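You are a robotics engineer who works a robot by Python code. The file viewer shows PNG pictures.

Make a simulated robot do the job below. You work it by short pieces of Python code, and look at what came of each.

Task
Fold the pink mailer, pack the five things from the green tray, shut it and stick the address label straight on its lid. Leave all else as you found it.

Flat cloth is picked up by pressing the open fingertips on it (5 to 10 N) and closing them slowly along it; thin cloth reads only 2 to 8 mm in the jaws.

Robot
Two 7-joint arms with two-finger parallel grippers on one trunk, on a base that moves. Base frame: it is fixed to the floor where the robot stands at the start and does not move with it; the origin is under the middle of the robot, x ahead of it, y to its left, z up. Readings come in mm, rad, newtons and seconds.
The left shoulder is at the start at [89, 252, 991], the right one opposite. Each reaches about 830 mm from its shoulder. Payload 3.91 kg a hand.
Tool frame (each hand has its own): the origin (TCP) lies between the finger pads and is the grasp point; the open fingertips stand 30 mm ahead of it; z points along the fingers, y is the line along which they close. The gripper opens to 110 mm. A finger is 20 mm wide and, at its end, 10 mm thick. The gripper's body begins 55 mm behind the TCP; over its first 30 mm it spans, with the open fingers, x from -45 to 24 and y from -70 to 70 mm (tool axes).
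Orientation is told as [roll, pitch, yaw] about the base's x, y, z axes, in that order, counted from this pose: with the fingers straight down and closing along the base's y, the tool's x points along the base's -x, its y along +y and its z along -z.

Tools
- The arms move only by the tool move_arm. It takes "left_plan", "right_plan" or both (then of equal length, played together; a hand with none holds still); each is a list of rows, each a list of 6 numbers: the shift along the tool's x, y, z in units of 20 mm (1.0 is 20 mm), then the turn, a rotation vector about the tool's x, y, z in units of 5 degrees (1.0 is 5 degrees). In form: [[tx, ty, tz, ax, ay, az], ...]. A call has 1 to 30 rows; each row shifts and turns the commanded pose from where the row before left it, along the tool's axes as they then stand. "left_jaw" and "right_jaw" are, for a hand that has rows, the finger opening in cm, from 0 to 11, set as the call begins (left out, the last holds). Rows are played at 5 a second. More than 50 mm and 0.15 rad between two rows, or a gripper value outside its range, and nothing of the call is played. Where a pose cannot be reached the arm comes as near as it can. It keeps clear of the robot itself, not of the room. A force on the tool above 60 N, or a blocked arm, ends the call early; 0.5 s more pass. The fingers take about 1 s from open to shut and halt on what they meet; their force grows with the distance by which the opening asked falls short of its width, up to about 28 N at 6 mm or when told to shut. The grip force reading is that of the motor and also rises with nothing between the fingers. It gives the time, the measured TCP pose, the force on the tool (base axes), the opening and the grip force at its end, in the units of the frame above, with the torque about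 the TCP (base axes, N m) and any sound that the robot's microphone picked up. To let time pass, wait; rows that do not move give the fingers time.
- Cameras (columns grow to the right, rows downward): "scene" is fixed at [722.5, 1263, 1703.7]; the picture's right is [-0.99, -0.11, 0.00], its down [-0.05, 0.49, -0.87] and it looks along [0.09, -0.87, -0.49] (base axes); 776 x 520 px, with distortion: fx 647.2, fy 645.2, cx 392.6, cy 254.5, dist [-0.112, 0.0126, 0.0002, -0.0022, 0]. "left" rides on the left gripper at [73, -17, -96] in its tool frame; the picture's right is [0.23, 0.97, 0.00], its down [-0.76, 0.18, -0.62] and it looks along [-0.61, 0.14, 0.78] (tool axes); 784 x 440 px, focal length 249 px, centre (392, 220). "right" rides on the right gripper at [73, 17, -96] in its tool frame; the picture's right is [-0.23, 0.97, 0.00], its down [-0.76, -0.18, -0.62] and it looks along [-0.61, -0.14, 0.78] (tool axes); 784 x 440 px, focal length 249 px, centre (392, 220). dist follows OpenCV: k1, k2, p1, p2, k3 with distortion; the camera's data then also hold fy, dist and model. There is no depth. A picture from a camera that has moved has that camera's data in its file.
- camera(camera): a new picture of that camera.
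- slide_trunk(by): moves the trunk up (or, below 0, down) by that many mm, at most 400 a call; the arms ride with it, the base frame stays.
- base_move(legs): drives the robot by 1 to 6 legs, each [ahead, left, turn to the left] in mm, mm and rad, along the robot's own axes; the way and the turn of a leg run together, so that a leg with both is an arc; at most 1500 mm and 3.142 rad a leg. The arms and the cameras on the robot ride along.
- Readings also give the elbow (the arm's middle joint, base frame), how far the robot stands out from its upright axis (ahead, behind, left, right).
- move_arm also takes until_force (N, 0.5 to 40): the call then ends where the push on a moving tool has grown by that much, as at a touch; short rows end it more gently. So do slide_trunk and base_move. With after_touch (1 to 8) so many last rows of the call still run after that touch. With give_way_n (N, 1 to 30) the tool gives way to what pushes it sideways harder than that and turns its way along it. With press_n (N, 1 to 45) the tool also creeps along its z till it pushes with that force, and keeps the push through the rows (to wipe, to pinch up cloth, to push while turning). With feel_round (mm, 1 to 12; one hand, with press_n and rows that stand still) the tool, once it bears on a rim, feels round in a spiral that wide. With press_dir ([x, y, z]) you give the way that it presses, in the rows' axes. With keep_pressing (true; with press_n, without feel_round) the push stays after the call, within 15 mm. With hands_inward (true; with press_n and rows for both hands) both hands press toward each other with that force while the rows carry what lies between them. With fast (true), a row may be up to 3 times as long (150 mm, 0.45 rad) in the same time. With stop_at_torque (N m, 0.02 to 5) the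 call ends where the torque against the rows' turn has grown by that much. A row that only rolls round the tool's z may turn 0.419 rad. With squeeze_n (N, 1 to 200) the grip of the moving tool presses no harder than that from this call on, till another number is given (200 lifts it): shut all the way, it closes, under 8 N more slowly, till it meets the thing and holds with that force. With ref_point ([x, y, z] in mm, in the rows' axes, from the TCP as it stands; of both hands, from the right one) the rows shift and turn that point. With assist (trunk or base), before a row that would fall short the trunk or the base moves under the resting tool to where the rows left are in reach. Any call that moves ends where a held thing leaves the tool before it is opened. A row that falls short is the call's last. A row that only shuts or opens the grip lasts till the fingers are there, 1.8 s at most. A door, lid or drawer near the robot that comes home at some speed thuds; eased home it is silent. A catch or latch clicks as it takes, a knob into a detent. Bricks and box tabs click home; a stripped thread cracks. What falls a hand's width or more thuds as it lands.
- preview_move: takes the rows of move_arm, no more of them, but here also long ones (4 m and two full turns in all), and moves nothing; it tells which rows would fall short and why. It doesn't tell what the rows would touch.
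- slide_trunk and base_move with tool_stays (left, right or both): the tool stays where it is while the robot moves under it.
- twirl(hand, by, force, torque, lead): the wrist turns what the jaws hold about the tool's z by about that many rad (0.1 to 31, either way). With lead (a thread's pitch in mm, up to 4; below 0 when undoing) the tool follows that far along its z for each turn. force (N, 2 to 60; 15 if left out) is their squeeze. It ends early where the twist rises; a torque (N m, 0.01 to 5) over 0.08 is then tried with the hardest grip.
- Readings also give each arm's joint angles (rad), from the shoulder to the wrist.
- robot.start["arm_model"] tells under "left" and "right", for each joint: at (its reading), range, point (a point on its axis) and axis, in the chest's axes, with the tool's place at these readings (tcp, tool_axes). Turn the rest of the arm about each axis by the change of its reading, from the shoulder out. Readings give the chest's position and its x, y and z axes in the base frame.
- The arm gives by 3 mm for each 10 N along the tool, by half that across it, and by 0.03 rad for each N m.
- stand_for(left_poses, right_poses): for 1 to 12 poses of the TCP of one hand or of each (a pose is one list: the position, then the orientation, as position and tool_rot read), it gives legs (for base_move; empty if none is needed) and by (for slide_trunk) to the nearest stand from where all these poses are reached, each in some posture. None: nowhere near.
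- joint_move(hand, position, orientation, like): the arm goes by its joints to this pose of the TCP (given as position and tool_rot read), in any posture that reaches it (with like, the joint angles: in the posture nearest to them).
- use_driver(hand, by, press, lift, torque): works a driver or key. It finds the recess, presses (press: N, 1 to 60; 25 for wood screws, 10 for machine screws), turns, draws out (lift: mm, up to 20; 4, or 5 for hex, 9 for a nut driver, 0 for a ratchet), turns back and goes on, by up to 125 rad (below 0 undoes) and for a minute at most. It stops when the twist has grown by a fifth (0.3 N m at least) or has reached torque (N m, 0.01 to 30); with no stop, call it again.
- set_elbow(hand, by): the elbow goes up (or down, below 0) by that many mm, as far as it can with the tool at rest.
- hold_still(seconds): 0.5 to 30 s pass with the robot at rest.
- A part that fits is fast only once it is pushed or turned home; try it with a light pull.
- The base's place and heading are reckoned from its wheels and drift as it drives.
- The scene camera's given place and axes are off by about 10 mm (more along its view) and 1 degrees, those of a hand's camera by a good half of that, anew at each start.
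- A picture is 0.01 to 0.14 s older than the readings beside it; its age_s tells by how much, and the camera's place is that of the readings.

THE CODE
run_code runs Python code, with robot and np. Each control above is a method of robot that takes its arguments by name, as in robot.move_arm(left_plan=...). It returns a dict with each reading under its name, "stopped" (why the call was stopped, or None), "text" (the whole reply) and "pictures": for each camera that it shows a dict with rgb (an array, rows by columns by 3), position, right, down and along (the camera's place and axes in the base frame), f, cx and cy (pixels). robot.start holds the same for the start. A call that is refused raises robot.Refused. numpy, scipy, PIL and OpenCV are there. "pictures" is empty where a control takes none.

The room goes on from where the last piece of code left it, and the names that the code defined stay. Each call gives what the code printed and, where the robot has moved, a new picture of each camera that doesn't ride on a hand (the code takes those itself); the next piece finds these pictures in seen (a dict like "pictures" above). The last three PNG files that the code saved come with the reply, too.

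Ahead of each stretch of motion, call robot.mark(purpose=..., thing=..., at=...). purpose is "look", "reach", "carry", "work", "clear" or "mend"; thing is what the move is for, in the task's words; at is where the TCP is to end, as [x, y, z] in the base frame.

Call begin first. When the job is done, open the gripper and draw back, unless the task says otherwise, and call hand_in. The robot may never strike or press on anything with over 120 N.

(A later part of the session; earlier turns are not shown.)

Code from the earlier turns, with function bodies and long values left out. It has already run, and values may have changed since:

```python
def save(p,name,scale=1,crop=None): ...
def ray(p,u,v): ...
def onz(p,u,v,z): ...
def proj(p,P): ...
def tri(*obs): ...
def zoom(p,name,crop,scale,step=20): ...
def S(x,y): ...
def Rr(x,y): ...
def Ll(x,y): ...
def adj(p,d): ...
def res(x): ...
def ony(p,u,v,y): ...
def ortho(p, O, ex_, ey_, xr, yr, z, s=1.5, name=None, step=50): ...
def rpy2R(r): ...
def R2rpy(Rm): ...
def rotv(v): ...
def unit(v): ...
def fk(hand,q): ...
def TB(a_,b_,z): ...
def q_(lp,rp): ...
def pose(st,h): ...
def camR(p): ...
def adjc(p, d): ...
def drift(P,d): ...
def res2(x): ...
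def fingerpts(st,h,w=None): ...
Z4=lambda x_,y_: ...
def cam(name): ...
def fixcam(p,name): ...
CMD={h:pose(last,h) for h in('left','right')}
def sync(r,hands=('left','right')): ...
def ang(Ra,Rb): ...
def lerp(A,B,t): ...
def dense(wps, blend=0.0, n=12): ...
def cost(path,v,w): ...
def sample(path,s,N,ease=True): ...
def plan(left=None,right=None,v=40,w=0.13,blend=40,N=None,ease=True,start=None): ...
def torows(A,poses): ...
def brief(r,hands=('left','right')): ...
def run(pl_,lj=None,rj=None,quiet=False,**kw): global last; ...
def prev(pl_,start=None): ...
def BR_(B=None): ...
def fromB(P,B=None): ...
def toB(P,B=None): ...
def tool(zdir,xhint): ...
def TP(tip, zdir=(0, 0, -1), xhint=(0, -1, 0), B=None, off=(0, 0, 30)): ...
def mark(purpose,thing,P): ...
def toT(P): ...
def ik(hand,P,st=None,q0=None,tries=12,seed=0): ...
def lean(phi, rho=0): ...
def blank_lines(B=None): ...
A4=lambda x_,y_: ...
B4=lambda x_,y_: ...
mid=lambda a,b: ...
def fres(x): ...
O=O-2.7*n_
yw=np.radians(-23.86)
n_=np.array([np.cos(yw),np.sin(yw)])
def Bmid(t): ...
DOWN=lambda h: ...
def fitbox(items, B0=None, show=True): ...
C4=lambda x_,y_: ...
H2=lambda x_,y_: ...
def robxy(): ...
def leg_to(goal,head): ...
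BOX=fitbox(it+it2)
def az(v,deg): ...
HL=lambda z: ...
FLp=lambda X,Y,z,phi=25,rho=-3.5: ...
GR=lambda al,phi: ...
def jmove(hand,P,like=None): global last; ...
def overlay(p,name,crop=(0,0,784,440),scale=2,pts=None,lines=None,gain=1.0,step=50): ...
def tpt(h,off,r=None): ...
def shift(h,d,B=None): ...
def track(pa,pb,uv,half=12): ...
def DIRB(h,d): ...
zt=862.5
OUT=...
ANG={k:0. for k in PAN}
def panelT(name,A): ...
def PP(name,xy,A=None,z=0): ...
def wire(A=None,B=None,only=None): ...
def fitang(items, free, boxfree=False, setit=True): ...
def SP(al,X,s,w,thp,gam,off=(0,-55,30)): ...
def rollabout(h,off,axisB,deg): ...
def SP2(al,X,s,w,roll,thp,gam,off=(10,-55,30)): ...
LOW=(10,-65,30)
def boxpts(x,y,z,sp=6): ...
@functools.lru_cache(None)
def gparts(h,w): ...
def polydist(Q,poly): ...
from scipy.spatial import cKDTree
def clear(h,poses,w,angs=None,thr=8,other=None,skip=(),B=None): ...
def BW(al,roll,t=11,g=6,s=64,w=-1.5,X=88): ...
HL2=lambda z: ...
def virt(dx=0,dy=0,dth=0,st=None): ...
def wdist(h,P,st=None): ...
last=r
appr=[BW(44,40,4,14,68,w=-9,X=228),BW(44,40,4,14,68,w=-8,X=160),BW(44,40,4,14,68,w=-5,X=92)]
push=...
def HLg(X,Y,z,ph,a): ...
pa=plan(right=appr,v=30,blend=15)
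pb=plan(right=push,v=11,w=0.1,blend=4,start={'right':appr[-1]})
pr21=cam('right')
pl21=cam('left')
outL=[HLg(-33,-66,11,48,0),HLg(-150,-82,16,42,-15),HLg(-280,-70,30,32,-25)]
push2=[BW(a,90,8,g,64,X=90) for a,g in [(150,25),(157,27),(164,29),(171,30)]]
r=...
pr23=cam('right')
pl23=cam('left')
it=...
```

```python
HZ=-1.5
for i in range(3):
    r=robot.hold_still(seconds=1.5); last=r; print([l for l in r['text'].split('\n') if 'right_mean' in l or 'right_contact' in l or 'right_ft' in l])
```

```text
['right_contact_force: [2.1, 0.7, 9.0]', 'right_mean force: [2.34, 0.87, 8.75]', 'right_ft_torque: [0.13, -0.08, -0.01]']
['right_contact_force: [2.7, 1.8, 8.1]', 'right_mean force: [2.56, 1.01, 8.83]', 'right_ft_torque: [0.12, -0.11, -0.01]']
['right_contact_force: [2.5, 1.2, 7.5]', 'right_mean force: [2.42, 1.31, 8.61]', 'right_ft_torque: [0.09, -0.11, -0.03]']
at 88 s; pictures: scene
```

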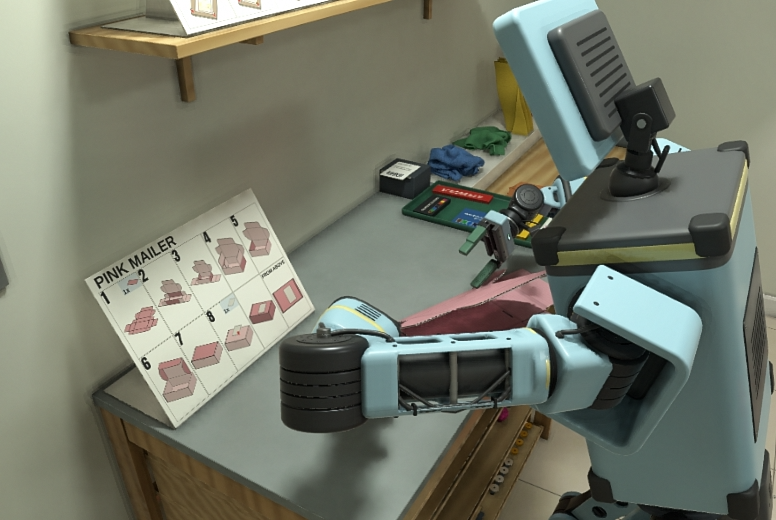

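```python
ANG.update(back=142,lid=3,ebL=-10,ebR=-8)
sync(last,['left'])
inL=[HLg(-200,-85,16,46,-8),HLg(-115,-68,10,49,0),HLg(-105,-66,2,49,0)]
p2=plan(left=inL,v=35,blend=20); clear('left',p2['left'],110,thr=12,skip=('base','front','outL','efL')); prev(p2)
als=[135,122,108,94,80,68,58,52]
rel=[BW(a,ro,t,g,64,X=90) for a,ro,t,g in zip(als,[90,90,87,80,70,60,52,47],[8,8,9,10,10,8,6,5],[22,19,16,13,12,12,13,13])]
clear('right',rel,110,[{'back':a,'lid':0,'ebR':0} for a in als],thr=3,skip=('back',))
```

```text
left ('wrist', 'tuck') min 8.0 rows 5 - 6 of 7
   left ('f+tip', 'table') min 5.0 rows 6 - 6 of 7
   left ('f-tip', 'table') min 5.0 rows 6 - 6 of 7
   left ('cam', 'table') min 11.9 rows 6 - 6 of 7
7 rows: left hand would fall short: row 4, 5, 6, 7 (row 4: joint 5 at its end (1 is at the shoulder); short by 10.0 mm and 0.035 rad; another posture of the arm reaches the last pose; with assist the robot looks for a place from which the rows are in reach)
   right ('f-tip', 'lid') min 2.3 rows 6 - 7 of 8
   right ('f-', 'lid') min 2.8 rows 7 - 7 of 8
   right ('f-', 'ebR') min 2.7 rows 7 - 7 of 8
at 88 s; pictures: scene
```

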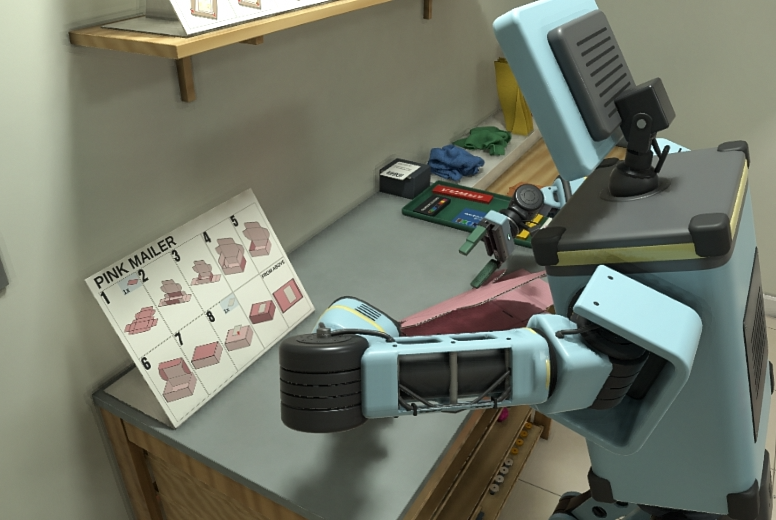

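```python
for X,Y,ph,a in [(-150,-62,42,0),(-150,-62,42,8),(-165,-60,40,5),(-135,-64,44,10),(-175,-55,38,0)]:
    w_=[HLg(-220,-78,18,38,-8),HLg(X-8,Y,10,ph,a),HLg(X,Y,2,ph,a)]; print(X,Y,ph,a)
    p2=plan(left=w_,v=35,blend=20); clear('left',p2['left'],110,thr=12,skip=('base','front','outL','efL','table','stripL','inL')); prev(p2)
```

```text
-150 -62 42 0
   left ('body', 'dustL') min 0.0 rows 2 - 5 of 6
   left ('body', 'lid') min 0.0 rows 4 - 5 of 6
   left ('body', 'tuck') min 4.4 rows 4 - 5 of 6
   left ('wrist', 'tuck') min 10.4 rows 5 - 5 of 6
6 rows: every row is in reach
-150 -62 42 8
   left ('body', 'dustL') min 0.0 rows 2 - 6 of 7
   left ('body', 'lid') min 0.0 rows 4 - 6 of 7
   left ('body', 'tuck') min 0.0 rows 5 - 6 of 7
   left ('wrist', 'tuck') min 0.0 rows 5 - 6 of 7
7 rows: every row is in reach
-165 -60 40 5
   left ('body', 'dustL') min 0.0 rows 2 - 5 of 6
   left ('body', 'lid') min 0.0 rows 4 - 5 of 6
   left ('body', 'tuck') min 0.0 rows 4 - 5 of 6
   left ('wrist', 'tuck') min 11.4 rows 5 - 5 of 6
6 rows: every row is in reach
-135 -64 44 10
   left ('body', 'dustL') min 0.0 rows 2 - 6 of 7
   left ('body', 'lid') min 0.0 rows 4 - 6 of 7
   left ('body', 'tuck') min 1.4 rows 4 - 6 of 7
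   left ('wrist', 'tuck') min 0.0 rows 5 - 6 of 7
7 rows: every row is in reach
-175 -55 38 0
   left ('body', 'dustL') min 0.0 rows 2 - 5 of 6
   left ('body', 'lid') min 0.0 rows 4 - 5 of 6
6 rows: every row is in reach
at 88 s; pictures: scene
```

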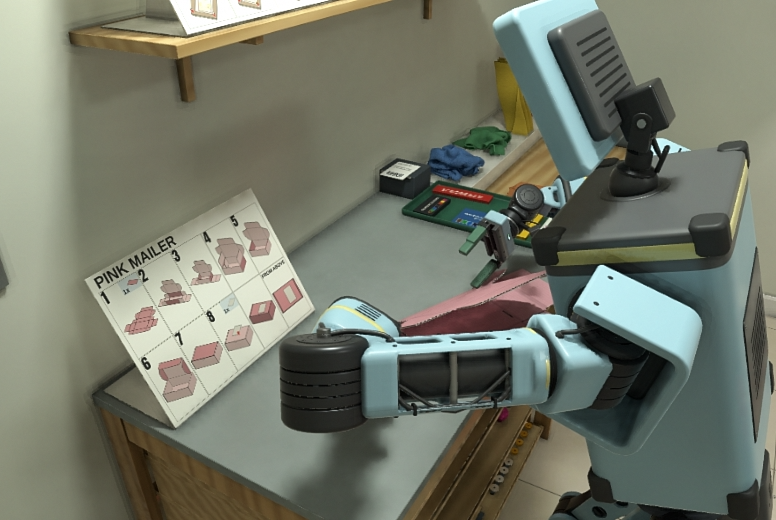

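```python
X,Y,ph=-140,-64,43
w_=[HLg(-220,-78,18,38,-8),HLg(X-8,Y,10,ph,0),HLg(X,Y,2,ph,0)]
rel0=[BW(138,90,8,23,64,X=90),BW(129,90,8,21,64,X=90)]
p2=plan(left=w_,v=30,blend=20); N=len(p2['left'])
p2['right']=plan(right=rel0,N=3,ease=False)['right']; p2['right']+=[rel0[-1]]*(N-len(p2['right']))
clear('left',p2['left'],110,[{'back':a,'lid':2} for a in [140,135,130]+[127]*(N-3)],thr=12,skip=('base','front','outL','efL','table','stripL','inL')); r=prev(p2)
if 'every row' in r['text']:
    mark('reach','pink mailer',w_[-1])
    r=run(p2)
    r=run({'left':[CMD['left']]*4},press_n=22,press_dir=DOWN('left'),keep_pressing=True)
    mark('clear','back wall of the pink mailer',rel[-1])
    r=run(plan(right=rel[1:],v=14,blend=4)); print(tpt('right',LOW))
    ANG.update(back=55,lid=0,ebL=0,ebR=0)
    pr24=cam('right'); pl24=cam('left'); overlay(pr24,'r.png',lines=wire()); overlay(pl24,'l.png',lines=wire())
```

```text
left clear
7 rows: every row is in reach
t 90.0 stopped: None
  left tip(box) [-137.8  -56.3    8.8] err [2.2 0.5 0. ] 0.004 F(box) [ 0.7  0.2 -0.1] T [0.01 0.   0.01] w 109.9 0.1
  right tip(box) [ 68.4  47.1 107.6] err [ 2.6 -0.6 -2.1] 0.011 F(box) [0.4 1.1 1. ] T [ 0.02 -0.04 -0.03] w 109.9 0.1
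  > left joints allow a turn about the tool's z of: [2.443, -4.712]
  > right joints allow a turn about the tool's z of: [2.793, -3.491]
t 91.0 stopped: None
  left tip(box) [-138.7  -57.4    7.3] err [0. 0. 0.] 0.0 F(box) [-3.3 -2.4 22.6] T [ 0.22  0.09 -0.03] w 109.9 0.1
  right tip(box) [ 68.6  46.1 107.1] err [ 2.8 -1.6 -2.6] 0.011 F(box) [0.1 0.4 0.9] T [ 0.07  0.03 -0.02] w 109.9 0.1
  > left_mean force: [0.32, 3.1, 14.77]
  > right_mean force: [0.78, -1.25, 0.54]
  > left joints allow a turn about the tool's z of: [2.443, -4.538]
t 94.3 stopped: None
  left tip(box) [-138.6  -57.3    7.3] err [0.1 0.1 0. ] 0.0 F(box) [-4.3 -2.5 21.2] T [ 0.18  0.01 -0.02] w 109.9 0.0
  right tip(box) [ 76.9 168.2  86.7] err [ 2.3 -2.3 -1.5] 0.014 F(box) [-0.2 -0.6  0.6] T [-0.04  0.02 -0.01] w 110.3 0.1
  > right joints allow a turn about the tool's z of: [2.443, -3.84]
[ 92.9133 118.4406  46.7843]
at 94 s; pictures: scene, r.png, l.png
```

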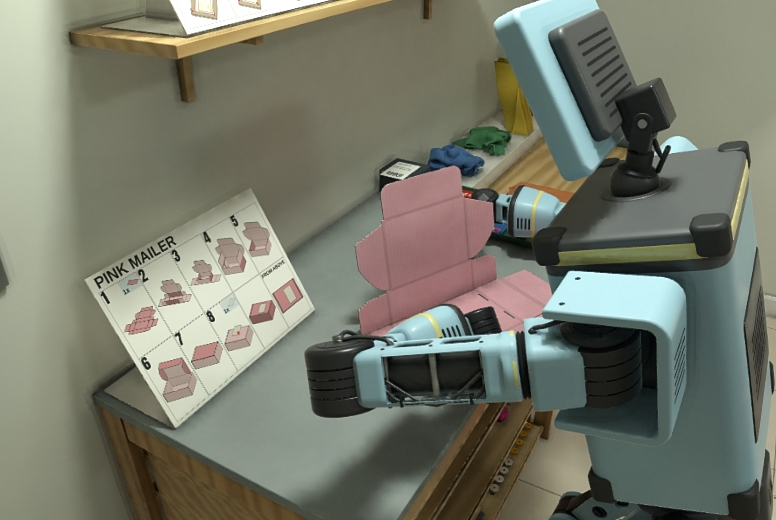

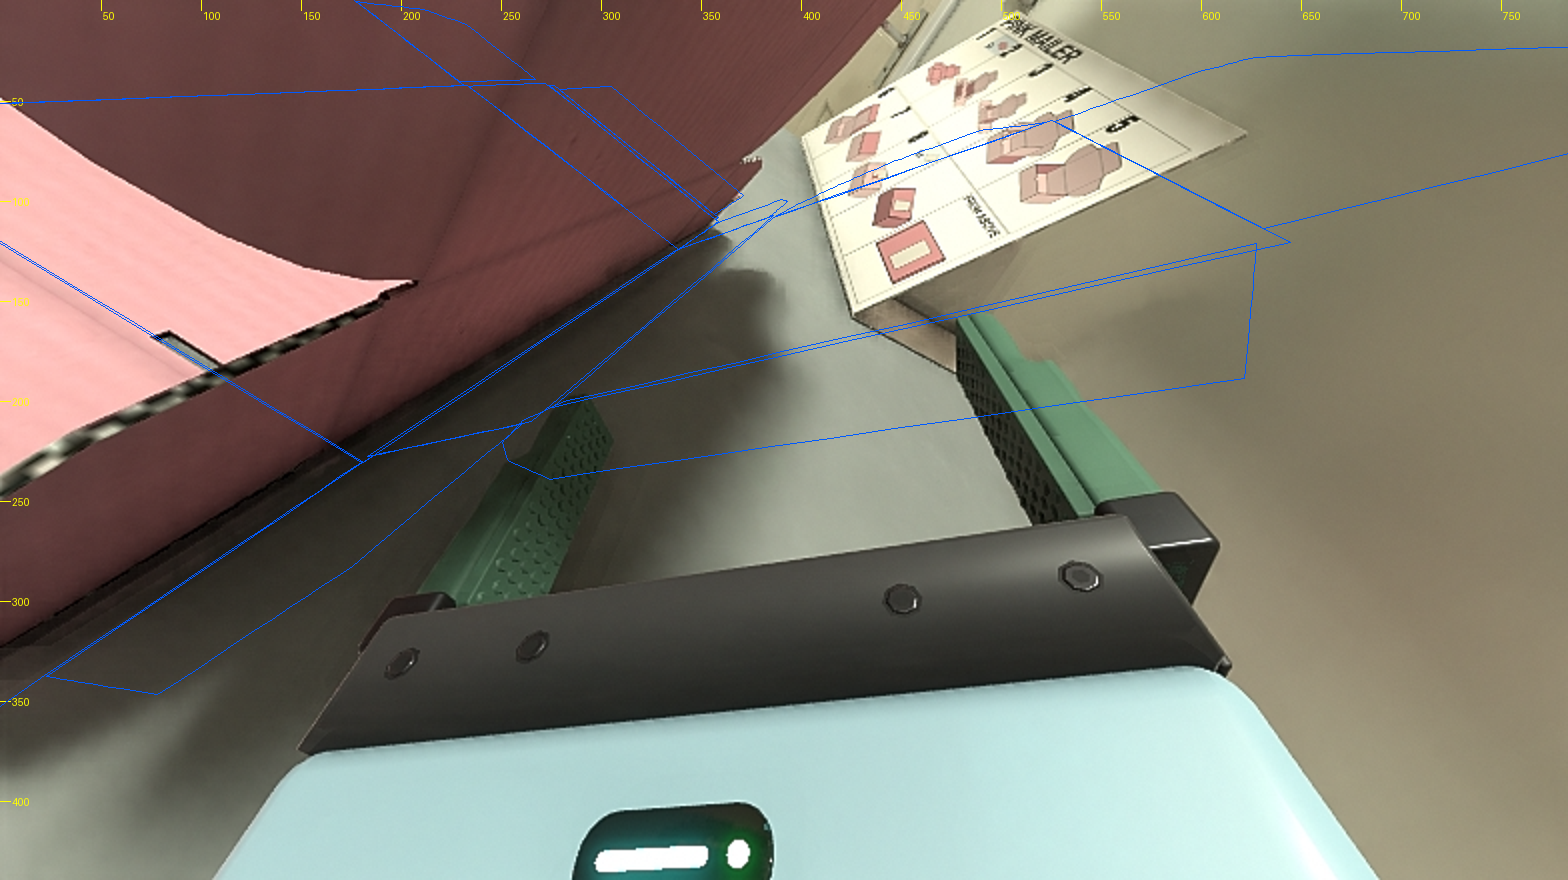

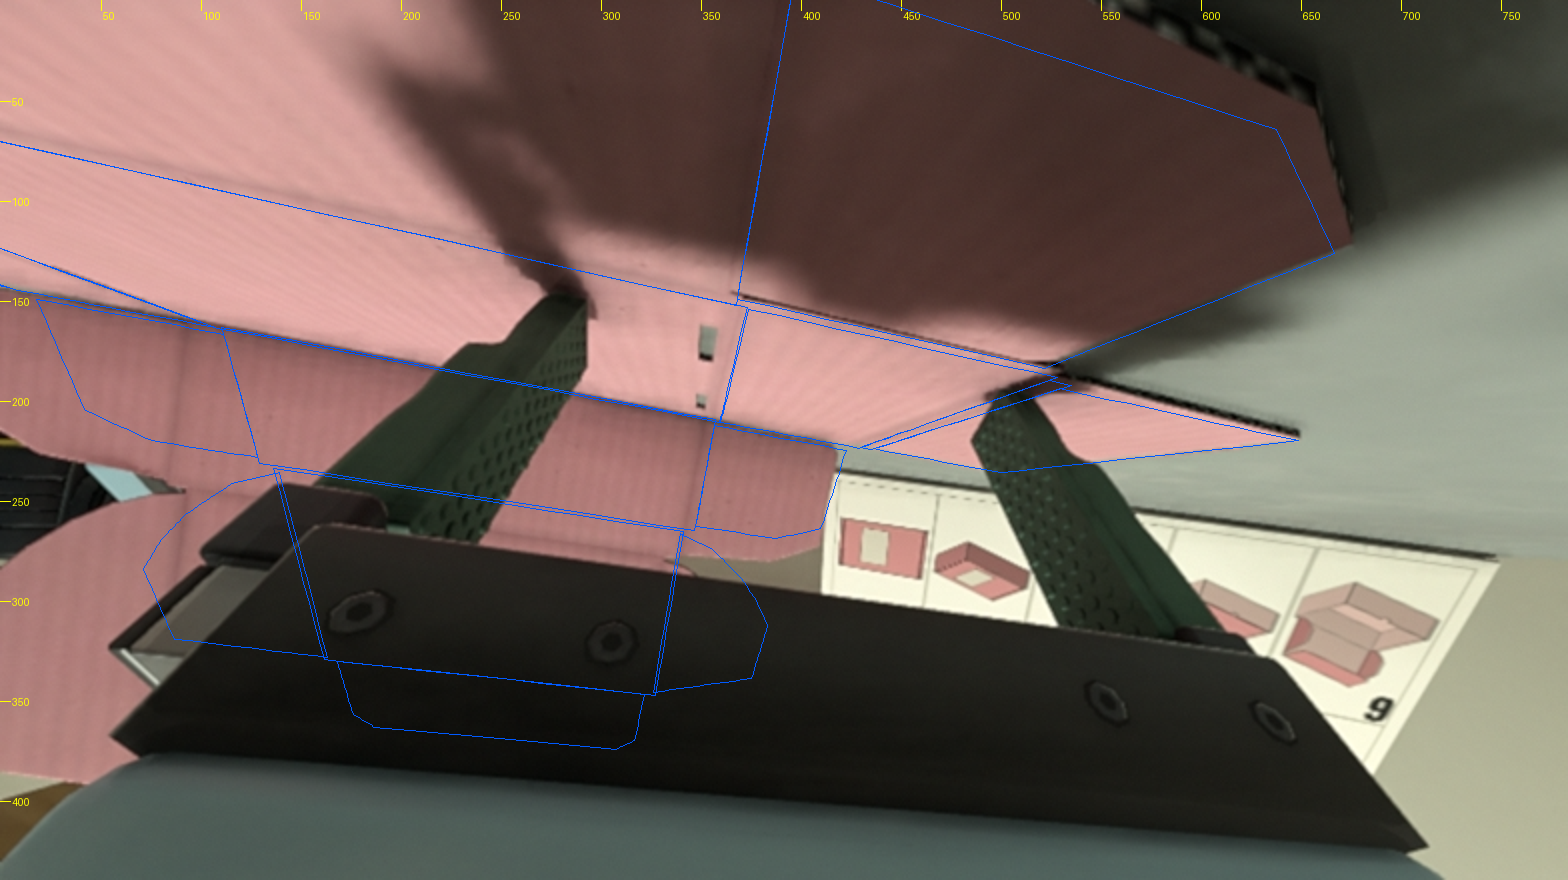

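```python
ANG.update(back=88,lid=0)
it=[(pl24,'back',(114,157),H2(184,491)),(pl24,'back',(-112,157),H2(668,561)),(pl24,'ebL',(-192.5,140),H2(822,547)),(pl24,'ebL',(-192.5,84),H2(838,450)),(pl24,'ebR',(166.5,152.5),H2(45,455)),(pl24,'dustR',(177.5,281),H2(0,771)),
(pl24,'base',(-115,-58.5),H2(708,326)),(pl24,'base',(-115,-26),H2(706,360)),(pl24,'base',(-115,26),H2(702,394)),(pl24,'inL',(-282,-73),H2(1298,437)),(pl24,'efL',(-192.5,-140),H2(1352,244)),(pl24,'base',(-119,-81),H2(735,294)),
(pr24,'lid',(109,160),H2(414,282)),(pr24,'base',(115,26),H2(160,334)),(pr24,'ebL',(-192.5,140),H2(762,163))]
fitang([i for k,i in enumerate(it) if k!=5],['back'],boxfree=True)
sc24=fixcam(seen['scene'],'scene')
overlay(pl24,'l.png',lines=wire()); overlay(sc24,'s.png',(300,140,560,400),4,lines=wire(),step=20); overlay(pr24,'r.png',lines=wire())
```

```text
{'back': 79.0} res [-5.3 -4.3  0.2 -3.3 -1.3 -0.6  0.5 -1.2 -4.4 -1.3  1.3  0.7  0.3  1.   0.3  0.8 -1.5  0.9  0.7 -2.  -0.9  0.9  0.6  0.6  2.2  2.8 -2.   1.9]
box moved [ 4.1 -6.6] -1.14
at 94 s; pictures: l.png, s.png, r.png
```

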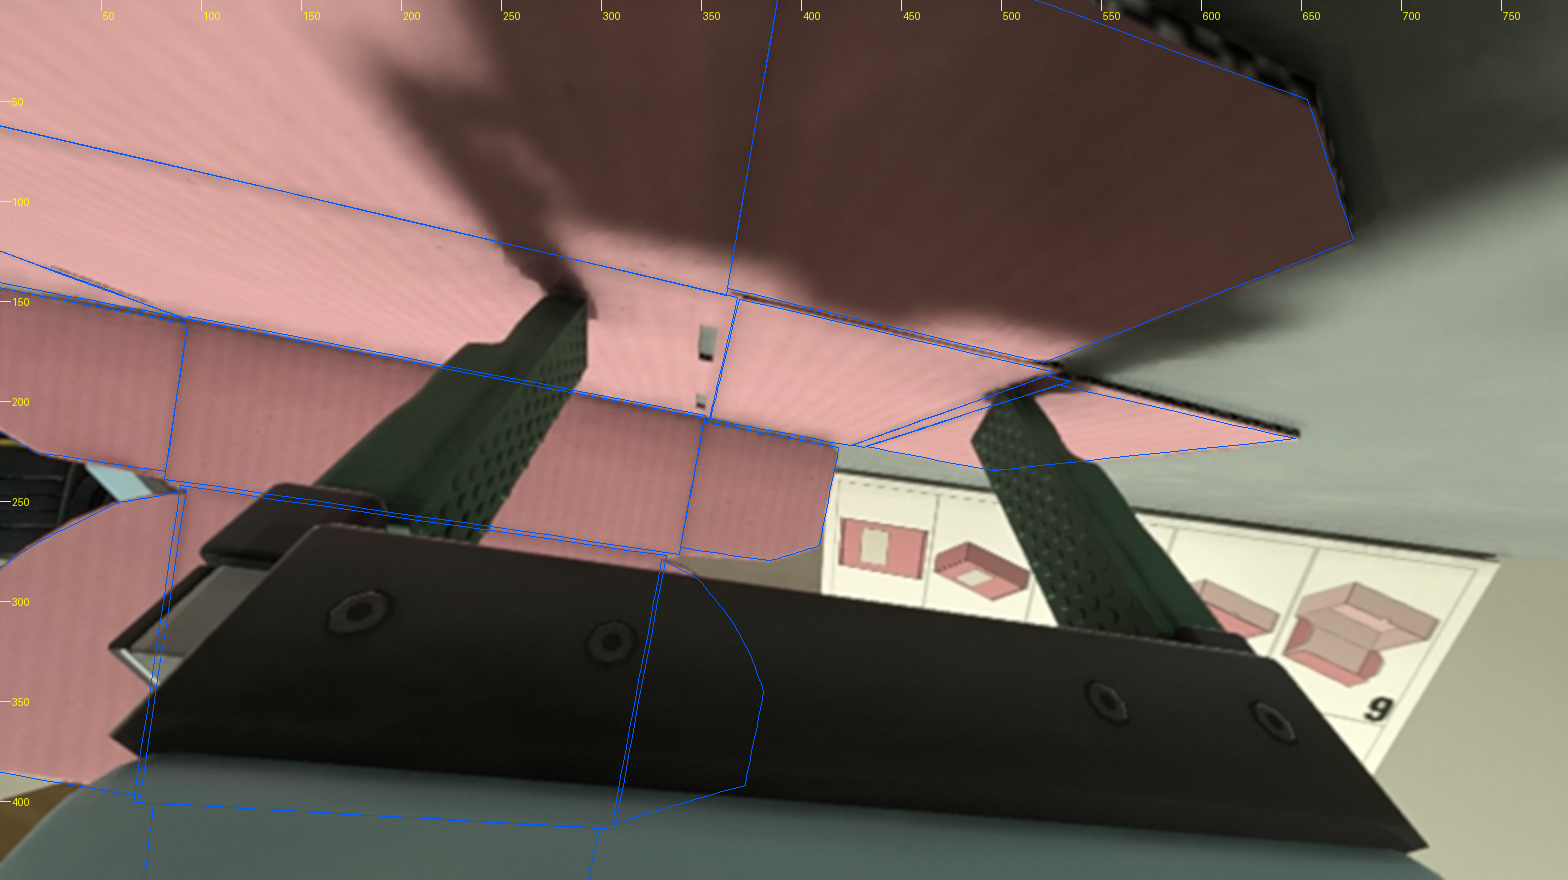

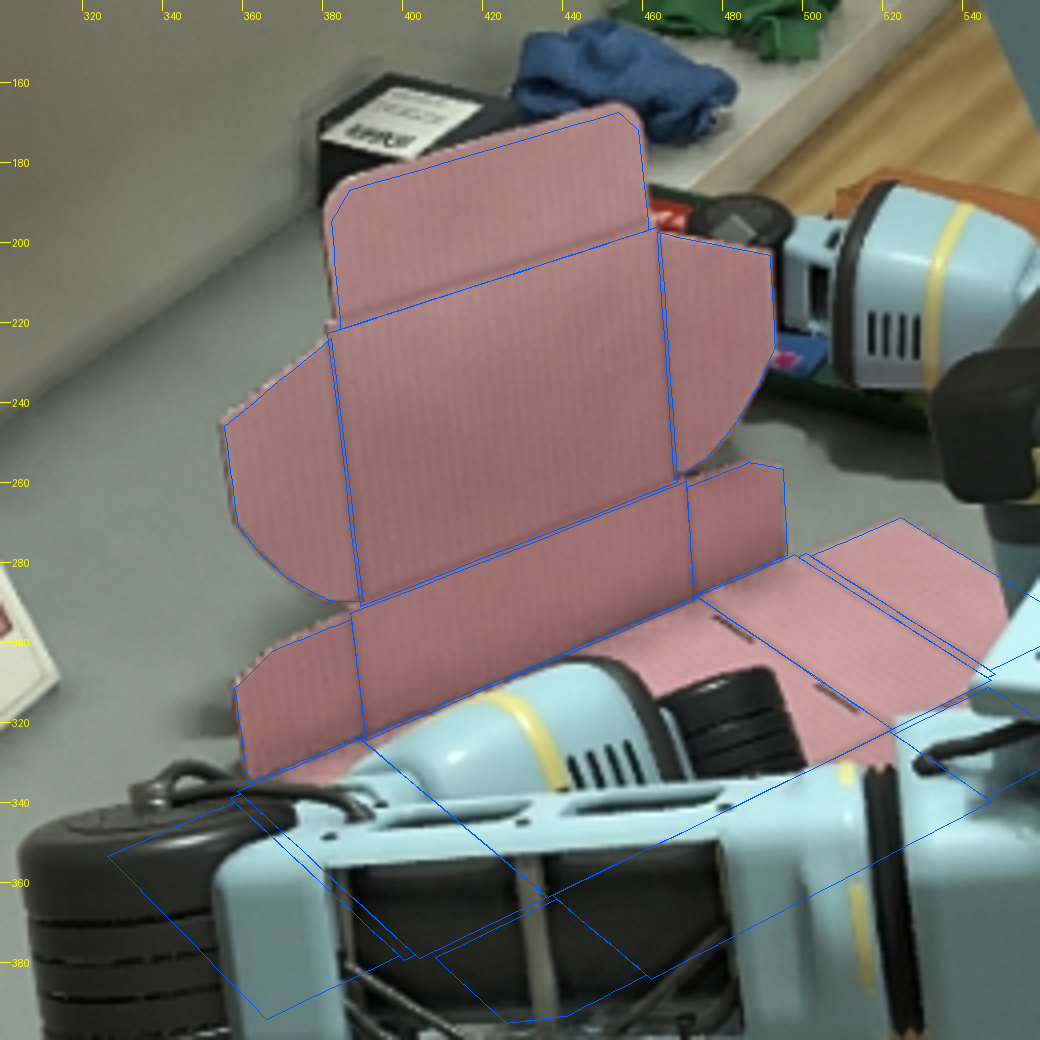

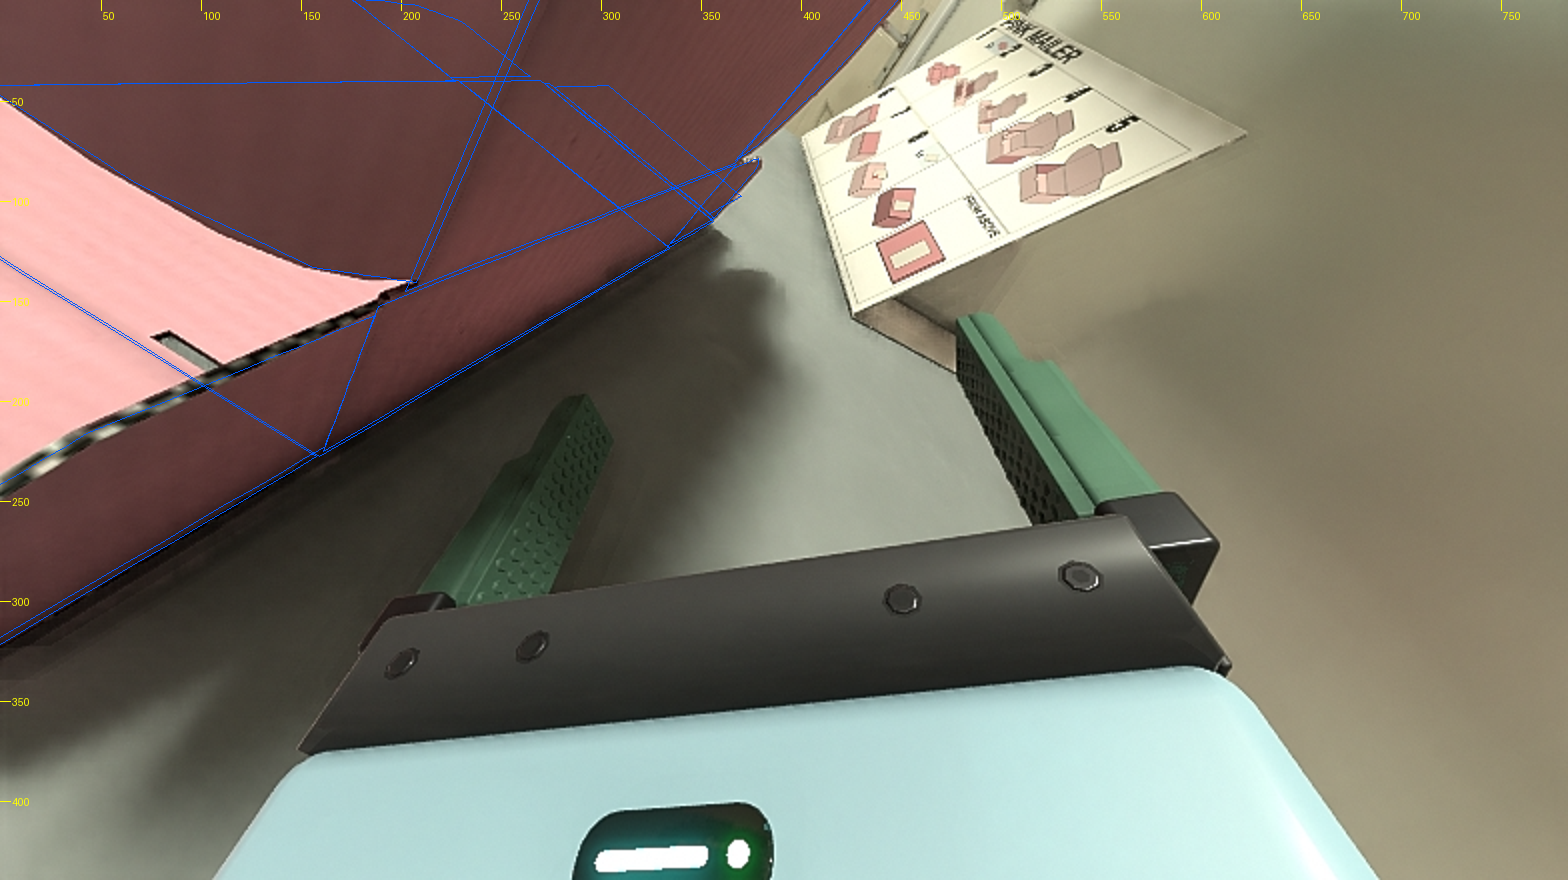

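```python
def tedge(X): 
    p0=toT(fromB((X,0,0)))[1]; p1=toT(fromB((X,100,0)))[1]; return -100*p0/(p1-p0)
print('table edge Y at X',[(X,round(tedge(X))) for X in (0,40,60,80,120,200,280)],'box',toT(BOX['c']).round(0),np.degrees(BOX['h']-yw).round(1))
def tipverts(w=0): return np.array([(a,s*b,30.) for a in(-10,10) for s in(-1,1) for b in (w/2+10,)])
def touch(panel,xy,A,Rb,side=-1,gap=0,verts=None,B=None):
    # put the leading fingertip corner on the panel's outer (side=-1) or inner (+1) face; Rb: tool axes in the box's frame
    Rp,t=panelT(panel,{**ANG,**A}); nrm=Rp[:,2]*side; P=Rp@np.array([xy[0],xy[1],(-3-gap) if side<0 else gap])+t
    V=tipverts() if verts is None else verts; d=(V@Rb.T)@(-nrm); wgt=np.exp((d-d.max())/0.8); v=(V*wgt[:,None]).sum(0)/wgt.sum()
    P=P+nrm*(d.max()-(Rb@v)@(-nrm)); Rm=BR_(B)@Rb; return (fromB(P,B)-Rm@v,Rm)
zB=unit((0.45,0.40,-0.80)); mB=unit(np.cross(zB,(1,0,0))); mB*=np.sign(mB[1]); RB=tool(zB,-mB); print(mB)
def ramp(th,c,gap=0,X=72): 
    E=PP('front',(X,-156.5,-3),{'front':th})-mB*gap; return TP(E,zB,-mB,off=(-10,0,30-c))
wB=[ramp(th,c) for th,c in [(0,24),(10,22),(20,20),(30,18),(40,16),(50,14),(60,12)]]
thB=[72,85,98,111,124,133,139]
wB2=[touch('front',(76,-141),{'front':th},RB) for th in thB]
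zH=unit((-0.72,0,-0.69)); HR=lambda X,Y,z:TP((X,Y,z),zH,(0,-1,0),off=(0,-10,30))
sync(last,['right']); CMD['left']=(pose(last,'left')[0]-np.array([0,0,4.]),pose(last,'left')[1])
wR=[shift('right',(70,5,10)),shift('right',(135,0,25)),TP((215,30,95),(-0.9,0,-0.43),(0,-1,0)),HR(60,12,35),HR(40,12,2)]
wL=[shift('left',(0,-8,25)),TP((-30,-165,55),(0.3,0.5,-0.8),-mB),ramp(0,-25,10),ramp(0,24,5)]
p1=plan(left=wL,right=wR,v=32,blend=25); N=len(p1['left']); ww=[110,80,50,25]+[0]*N
clear('right',p1['right'],ww,thr=8,other=('left',p1['left'],0)); clear('right',p1['right'][:8],110,thr=8); clear('left',p1['left'],ww,thr=6); prev(p1)
clear('left',wB+wB2,0,[{'front':t} for t in [0,10,20,30,40,50,60]+thB],thr=5,other=('right',wR[-1],0))
clear('right',[wR[-1]]*7,0,[{'front':t} for t in thB],thr=10,skip=('base','table','outR'))
prev(plan(left=wL+wB+wB2,right=wR+[wR[-1]]*14,v=40,blend=5))
```

```text
table edge Y at X [(0, -145), (40, -126), (60, -117), (80, -107), (120, -89), (200, -52), (280, -14)] box [-121.  131.] -24.9
[-0.      0.8944  0.4472]
   right ('f-tip', 'table') min 5.0 rows 17 - 17 of 18
   right ('f-tip', 'base') min 2.0 rows 17 - 17 of 18
   right clear
   left ('f+tip', 'outL') min 5.0 rows 0 - 0 of 18
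   left ('f+tip', 'stripL') min 5.0 rows 0 - 0 of 18
   left ('f+tip', 'inL') min 5.0 rows 0 - 0 of 18
   left ('f-tip', 'base') min 5.0 rows 0 - 0 of 18
   left ('f+tip', 'table') min -34.4 rows 14 - 17 of 18
   left ('f-tip', 'table') min -30.4 rows 14 - 17 of 18
   left ('f+', 'table') min -21.2 rows 15 - 17 of 18
   left ('f-', 'table') min -14.4 rows 16 - 17 of 18
   left ('f+', 'front') min 5.4 rows 17 - 17 of 18
   left ('f-tip', 'front') min 5.5 rows 17 - 17 of 18
   left ('f-', 'front') min 5.5 rows 17 - 17 of 18
   left ('body', 'table') min 3.2 rows 17 - 17 of 18
18 rows: every row is in reach
   left ('f+tip', 'table') min -32.1 rows 0 - 2 of 14
   left ('f+tip', 'front') min 0.0 rows 0 - 13 of 14
   left ('f+', 'table') min -19.0 rows 0 - 1 of 14
   left ('f+', 'front') min 0.0 rows 0 - 7 of 14
   left ('f-tip', 'table') min -28.1 rows 0 - 2 of 14
   left ('f-tip', 'front') min 0.1 rows 0 - 13 of 14
   left ('f-', 'table') min -12.1 rows 0 - 1 of 14
   left ('f-', 'front') min 0.5 rows 0 - 4 of 14
   left ('f-', 'OTHER') min 0.0 rows 9 - 13 of 14
   left ('body', 'OTHER') min -10.1 rows 11 - 13 of 14
   right ('body', 'efR') min 5.7 rows 6 - 6 of 7
16 rows: every row is in reach
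at 94 s; pictures: scene
```

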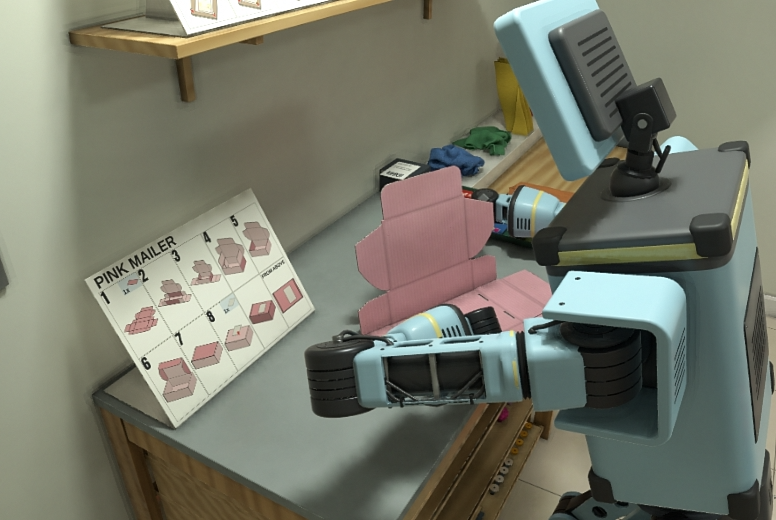

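```python
def tabledist(Pw):
    b=(Pw[:,:2]-O)@n_; dz=Pw[:,2]-(zt-3); return np.where(b>=0,dz,np.hypot(b,np.maximum(dz,0))).min()
def clear(h,poses,w,angs=None,thr=8,other=None,skip=(),B=None):
    rep={}
    for i,P in enumerate(poses):
        A={**ANG,**(angs[i] if angs else {})}; wi=w[i] if hasattr(w,'__len__') else w
        Ts={k:panelT(k,A) for k in OUT if k not in skip}
        if other is not None:
            oh,oP,ow=other; oP=oP[i] if isinstance(oP,list) else oP
            T=cKDTree(oP[0]+np.concatenate(list(gparts(oh,round(float(ow))).values()))@oP[1].T)
        for pn,pts in gparts(h,round(float(wi))).items():
            Pw=P[0]+pts@P[1].T; Q=toB(Pw,B); out={'table':tabledist(Pw)}
            for k,(Rm,t) in Ts.items():
                L=(Q-t)@Rm; dz=np.maximum(np.abs(L[:,2]+1.5)-1.5,0); m=dz<thr
                if m.any(): out[k]=np.hypot(dz[m],polydist(L[m,:2],OUT[k])).min()
            if other is not None: out['OTHER-15']=T.query(Pw,distance_upper_bound=60)[0].min()-15
            for k,d in out.items():
                if d<thr and k not in skip: rep.setdefault((pn,k),[]).append((i,round(float(d),1)))
    print('  ',h,'; '.join(f"{k[0]}/{k[1]} {min(d for i,d in v)} [{v[0][0]}-{v[-1][0]}]" for k,v in rep.items()) or 'clear','| n',len(poses))
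wB=[ramp(th,c,X=66) for th,c in [(0,22),(10,21),(20,19),(30,17),(40,15),(50,13),(60,12)]]
wB2=[touch('front',(68,-141),{'front':th},RB) for th in thB]
wR=[shift('right',(70,5,10)),shift('right',(135,0,25)),TP((225,30,95),(-0.9,0,-0.43),(0,-1,0)),HR(100,22,35),HR(82,22,2)]
wL=[shift('left',(0,-8,25)),TP((-30,-165,55),(0.3,0.5,-0.8),-mB),ramp(0,-25,10,X=66),ramp(0,22,5,X=66)]
p1=plan(left=wL,right=wR,v=32,blend=25); N=len(p1['left']); ww=[110,80,50,25]+[0]*N
clear('right',p1['right'],ww,thr=8,other=('left',p1['left'],0)); clear('left',p1['left'],ww,thr=10); prev(p1)
clear('left',wB+wB2,0,[{'front':t} for t in [0,10,20,30,40,50,60]+thB],thr=10,other=('right',wR[-1],0))
clear('right',[wR[-1]]*7,0,[{'front':t} for t in thB],thr=12,skip=('base','table','outR'))
prev(plan(left=wL+wB+wB2,right=wR+[wR[-1]]*14,v=40,blend=5))
```

```text
right f-tip/table 5.0 [16-16]; f-tip/base 2.0 [16-16] | n 17
   left f+tip/table 8.4 [0-0]; f+tip/outL 5.4 [0-0]; f+tip/stripL 5.4 [0-0]; f+tip/inL 5.4 [0-0]; f-tip/table 8.4 [0-0]; f-tip/base 5.4 [0-0]; f+tip/front 5.7 [14-16]; f-tip/front 5.4 [14-16]; f+/front 5.5 [15-16]; f-/front 5.5 [15-16] | n 17
17 rows: every row is in reach
   left f+tip/front 0.0 [0-13]; f+/front 0.0 [0-9]; f-tip/front 0.1 [0-13]; f-/front 0.6 [0-8] | n 14
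   right clear | n 7
16 rows: every row is in reach
at 94 s; pictures: scene
```

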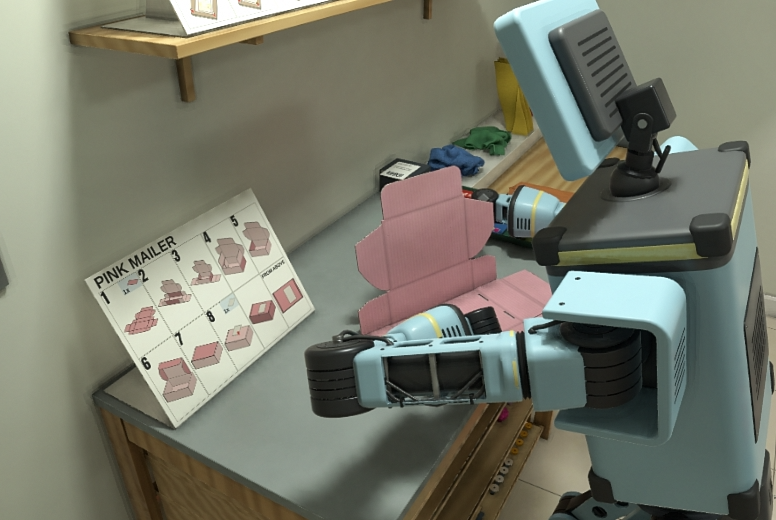

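```python
def unload(h):
    # the commanded pose lies beyond the measured one by what the load bends the arm
    p,Rm=pose(last,h); F=np.array(last[h+'_contact_force']); Fl=Rm.T@F
    CMD[h]=(p-Rm@(Fl*np.array([0.2,0.2,0.35])),rotv(-0.04*np.array(last[h+'_ft_torque']))@Rm)
unload('left')
mark('reach','front wall of the pink mailer',wL[-1])
r=run(plan(left=wL[:3],right=wR[:4],v=38,blend=25),lj=0,rj=0); sync(r)
pl25=cam('left'); pr25=cam('right'); overlay(pl25,'l.png',lines=wire()); overlay(pr25,'r.png',lines=wire())
```

```text
t 98.3 stopped: None
  left tip(box) [  54.9 -185.8    5.2] err [ 0.2 -1.1 -2.6] 0.012 F(box) [-0.1 -0.2  0.1] T [0.02 0.01 0.  ] w 0.1 20.0
  right tip(box) [93.5 22.5 41.4] err [ 0.3  0.4 -0.7] 0.006 F(box) [0.  0.8 0.4] T [-0.03 -0.04  0.  ] w 0.0 21.8
  > left joints allow a turn about the tool's z of: [1.92, -5.061]
  > right joints allow a turn about the tool's z of: [1.92, -4.014]
at 98 s; pictures: scene, l.png, r.png
```

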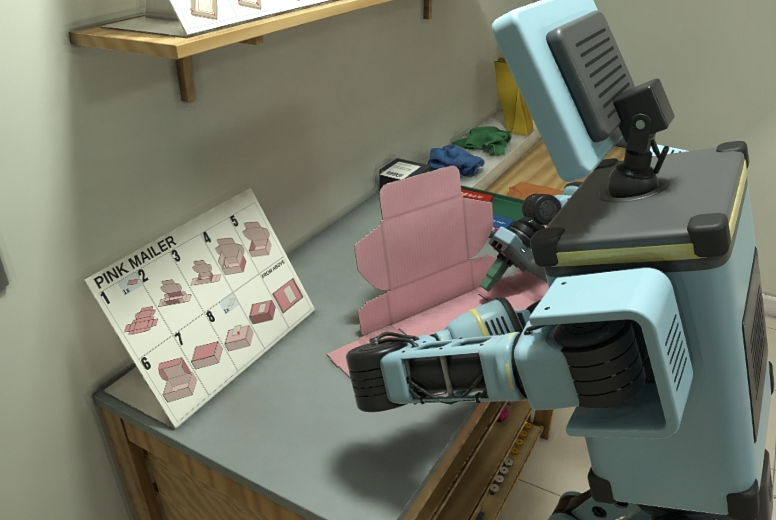

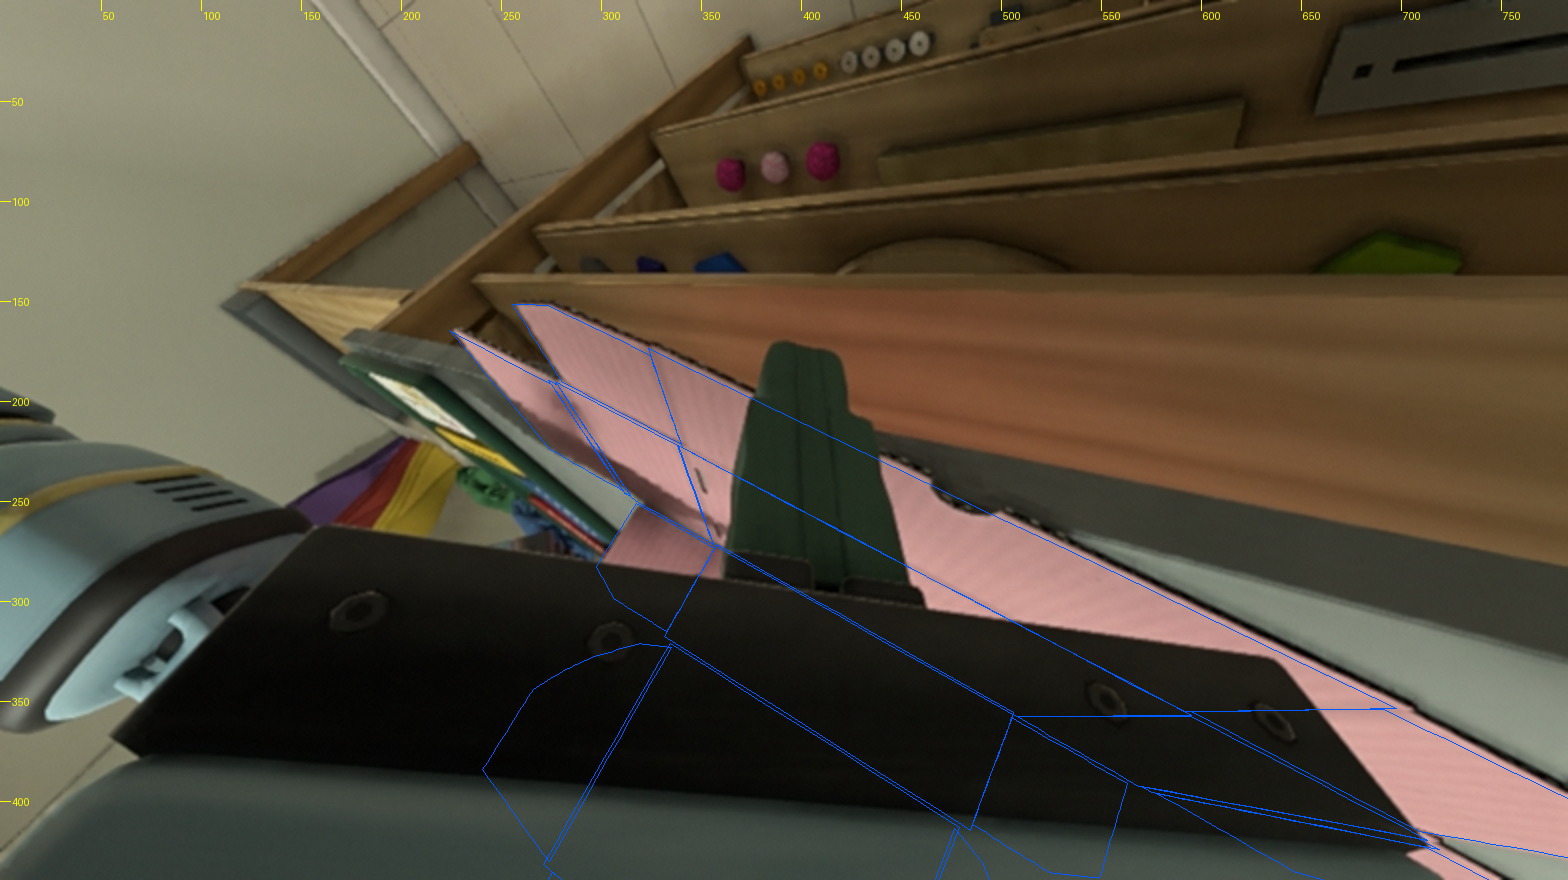

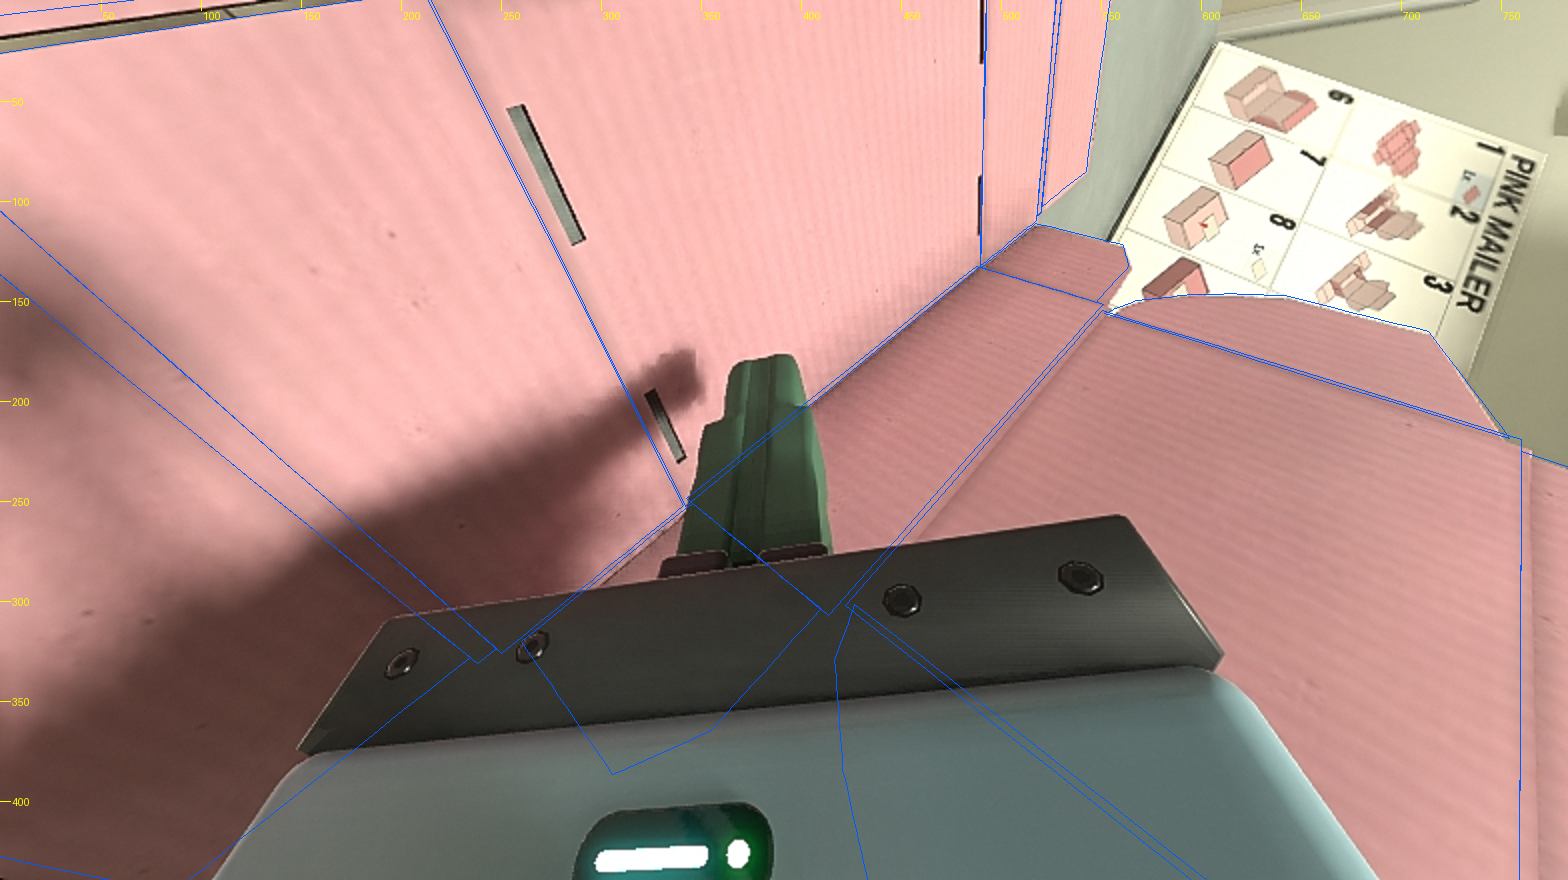

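```python
r=run(plan(left=[wL[-1]],right=[HR(82,22,1.5)],v=14),quiet=True)
r=run({'right':[CMD['right']]*4},press_n=20,press_dir=DOWN('right'),keep_pressing=True)
mark('work','front wall of the pink mailer',wB2[-1])
r=run(plan(left=wB+wB2[:5],v=12,blend=3))
def holdm(h,s=1.5):
    global last
    r=robot.hold_still(seconds=s); last=r; F=BR_().T@np.array(r[h+'_mean force']); print(r['time_s'],F.round(2)); return F
for i in range(3): holdm('left',1.5)
ANG.update(front=124)
pl26=cam('left'); pr26=cam('right'); overlay(pl26,'l.png',lines=wire()); overlay(pr26,'r.png',lines=wire())
```

```text
t 100.8 stopped: None
  left tip(box) [  74.  -161.3  -27.1] err [-2.  -0.2  0. ] 0.008 F(box) [-0.3 -0.4 -0.3] T [ 0.   -0.03  0.03] w 0.1 20.1
  right tip(box) [74.3 23.5  4.1] err [0. 0. 0.] 0.0 F(box) [ 0.6  0.1 18.6] T [-0.    0.28 -0.01] w 0.0 21.4
  > left_mean force: [-0.23, -0.17, -0.25]
  > right_mean force: [-1.31, -0.68, 12.41]
  > right joints allow a turn about the tool's z of: [2.094, -4.014]
t 104.2 stopped: None
  left tip(box) [ 76.1 -61.3  51.7] err [-1.1 -2.6  2.5] 0.01 F(box) [-1.3 -2.3  3.3] T [-0.01  0.02  0.04] w 0.1 20.0
  right tip(box) [74.  23.9  3.9] err [-0.2  0.3 -0.2] 0.002 F(box) [ 1.7 -0.5 20.2] T [0.03 0.31 0.05] w 0.0 21.9
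  > left joints allow a turn about the tool's z of: [2.094, -3.142]
105.7 [-1.5  -2.37  3.46]
107.2 [-1.58 -2.    3.  ]
108.7 [-1.39 -2.18  2.63]
at 109 s; pictures: scene, l.png, r.png
```

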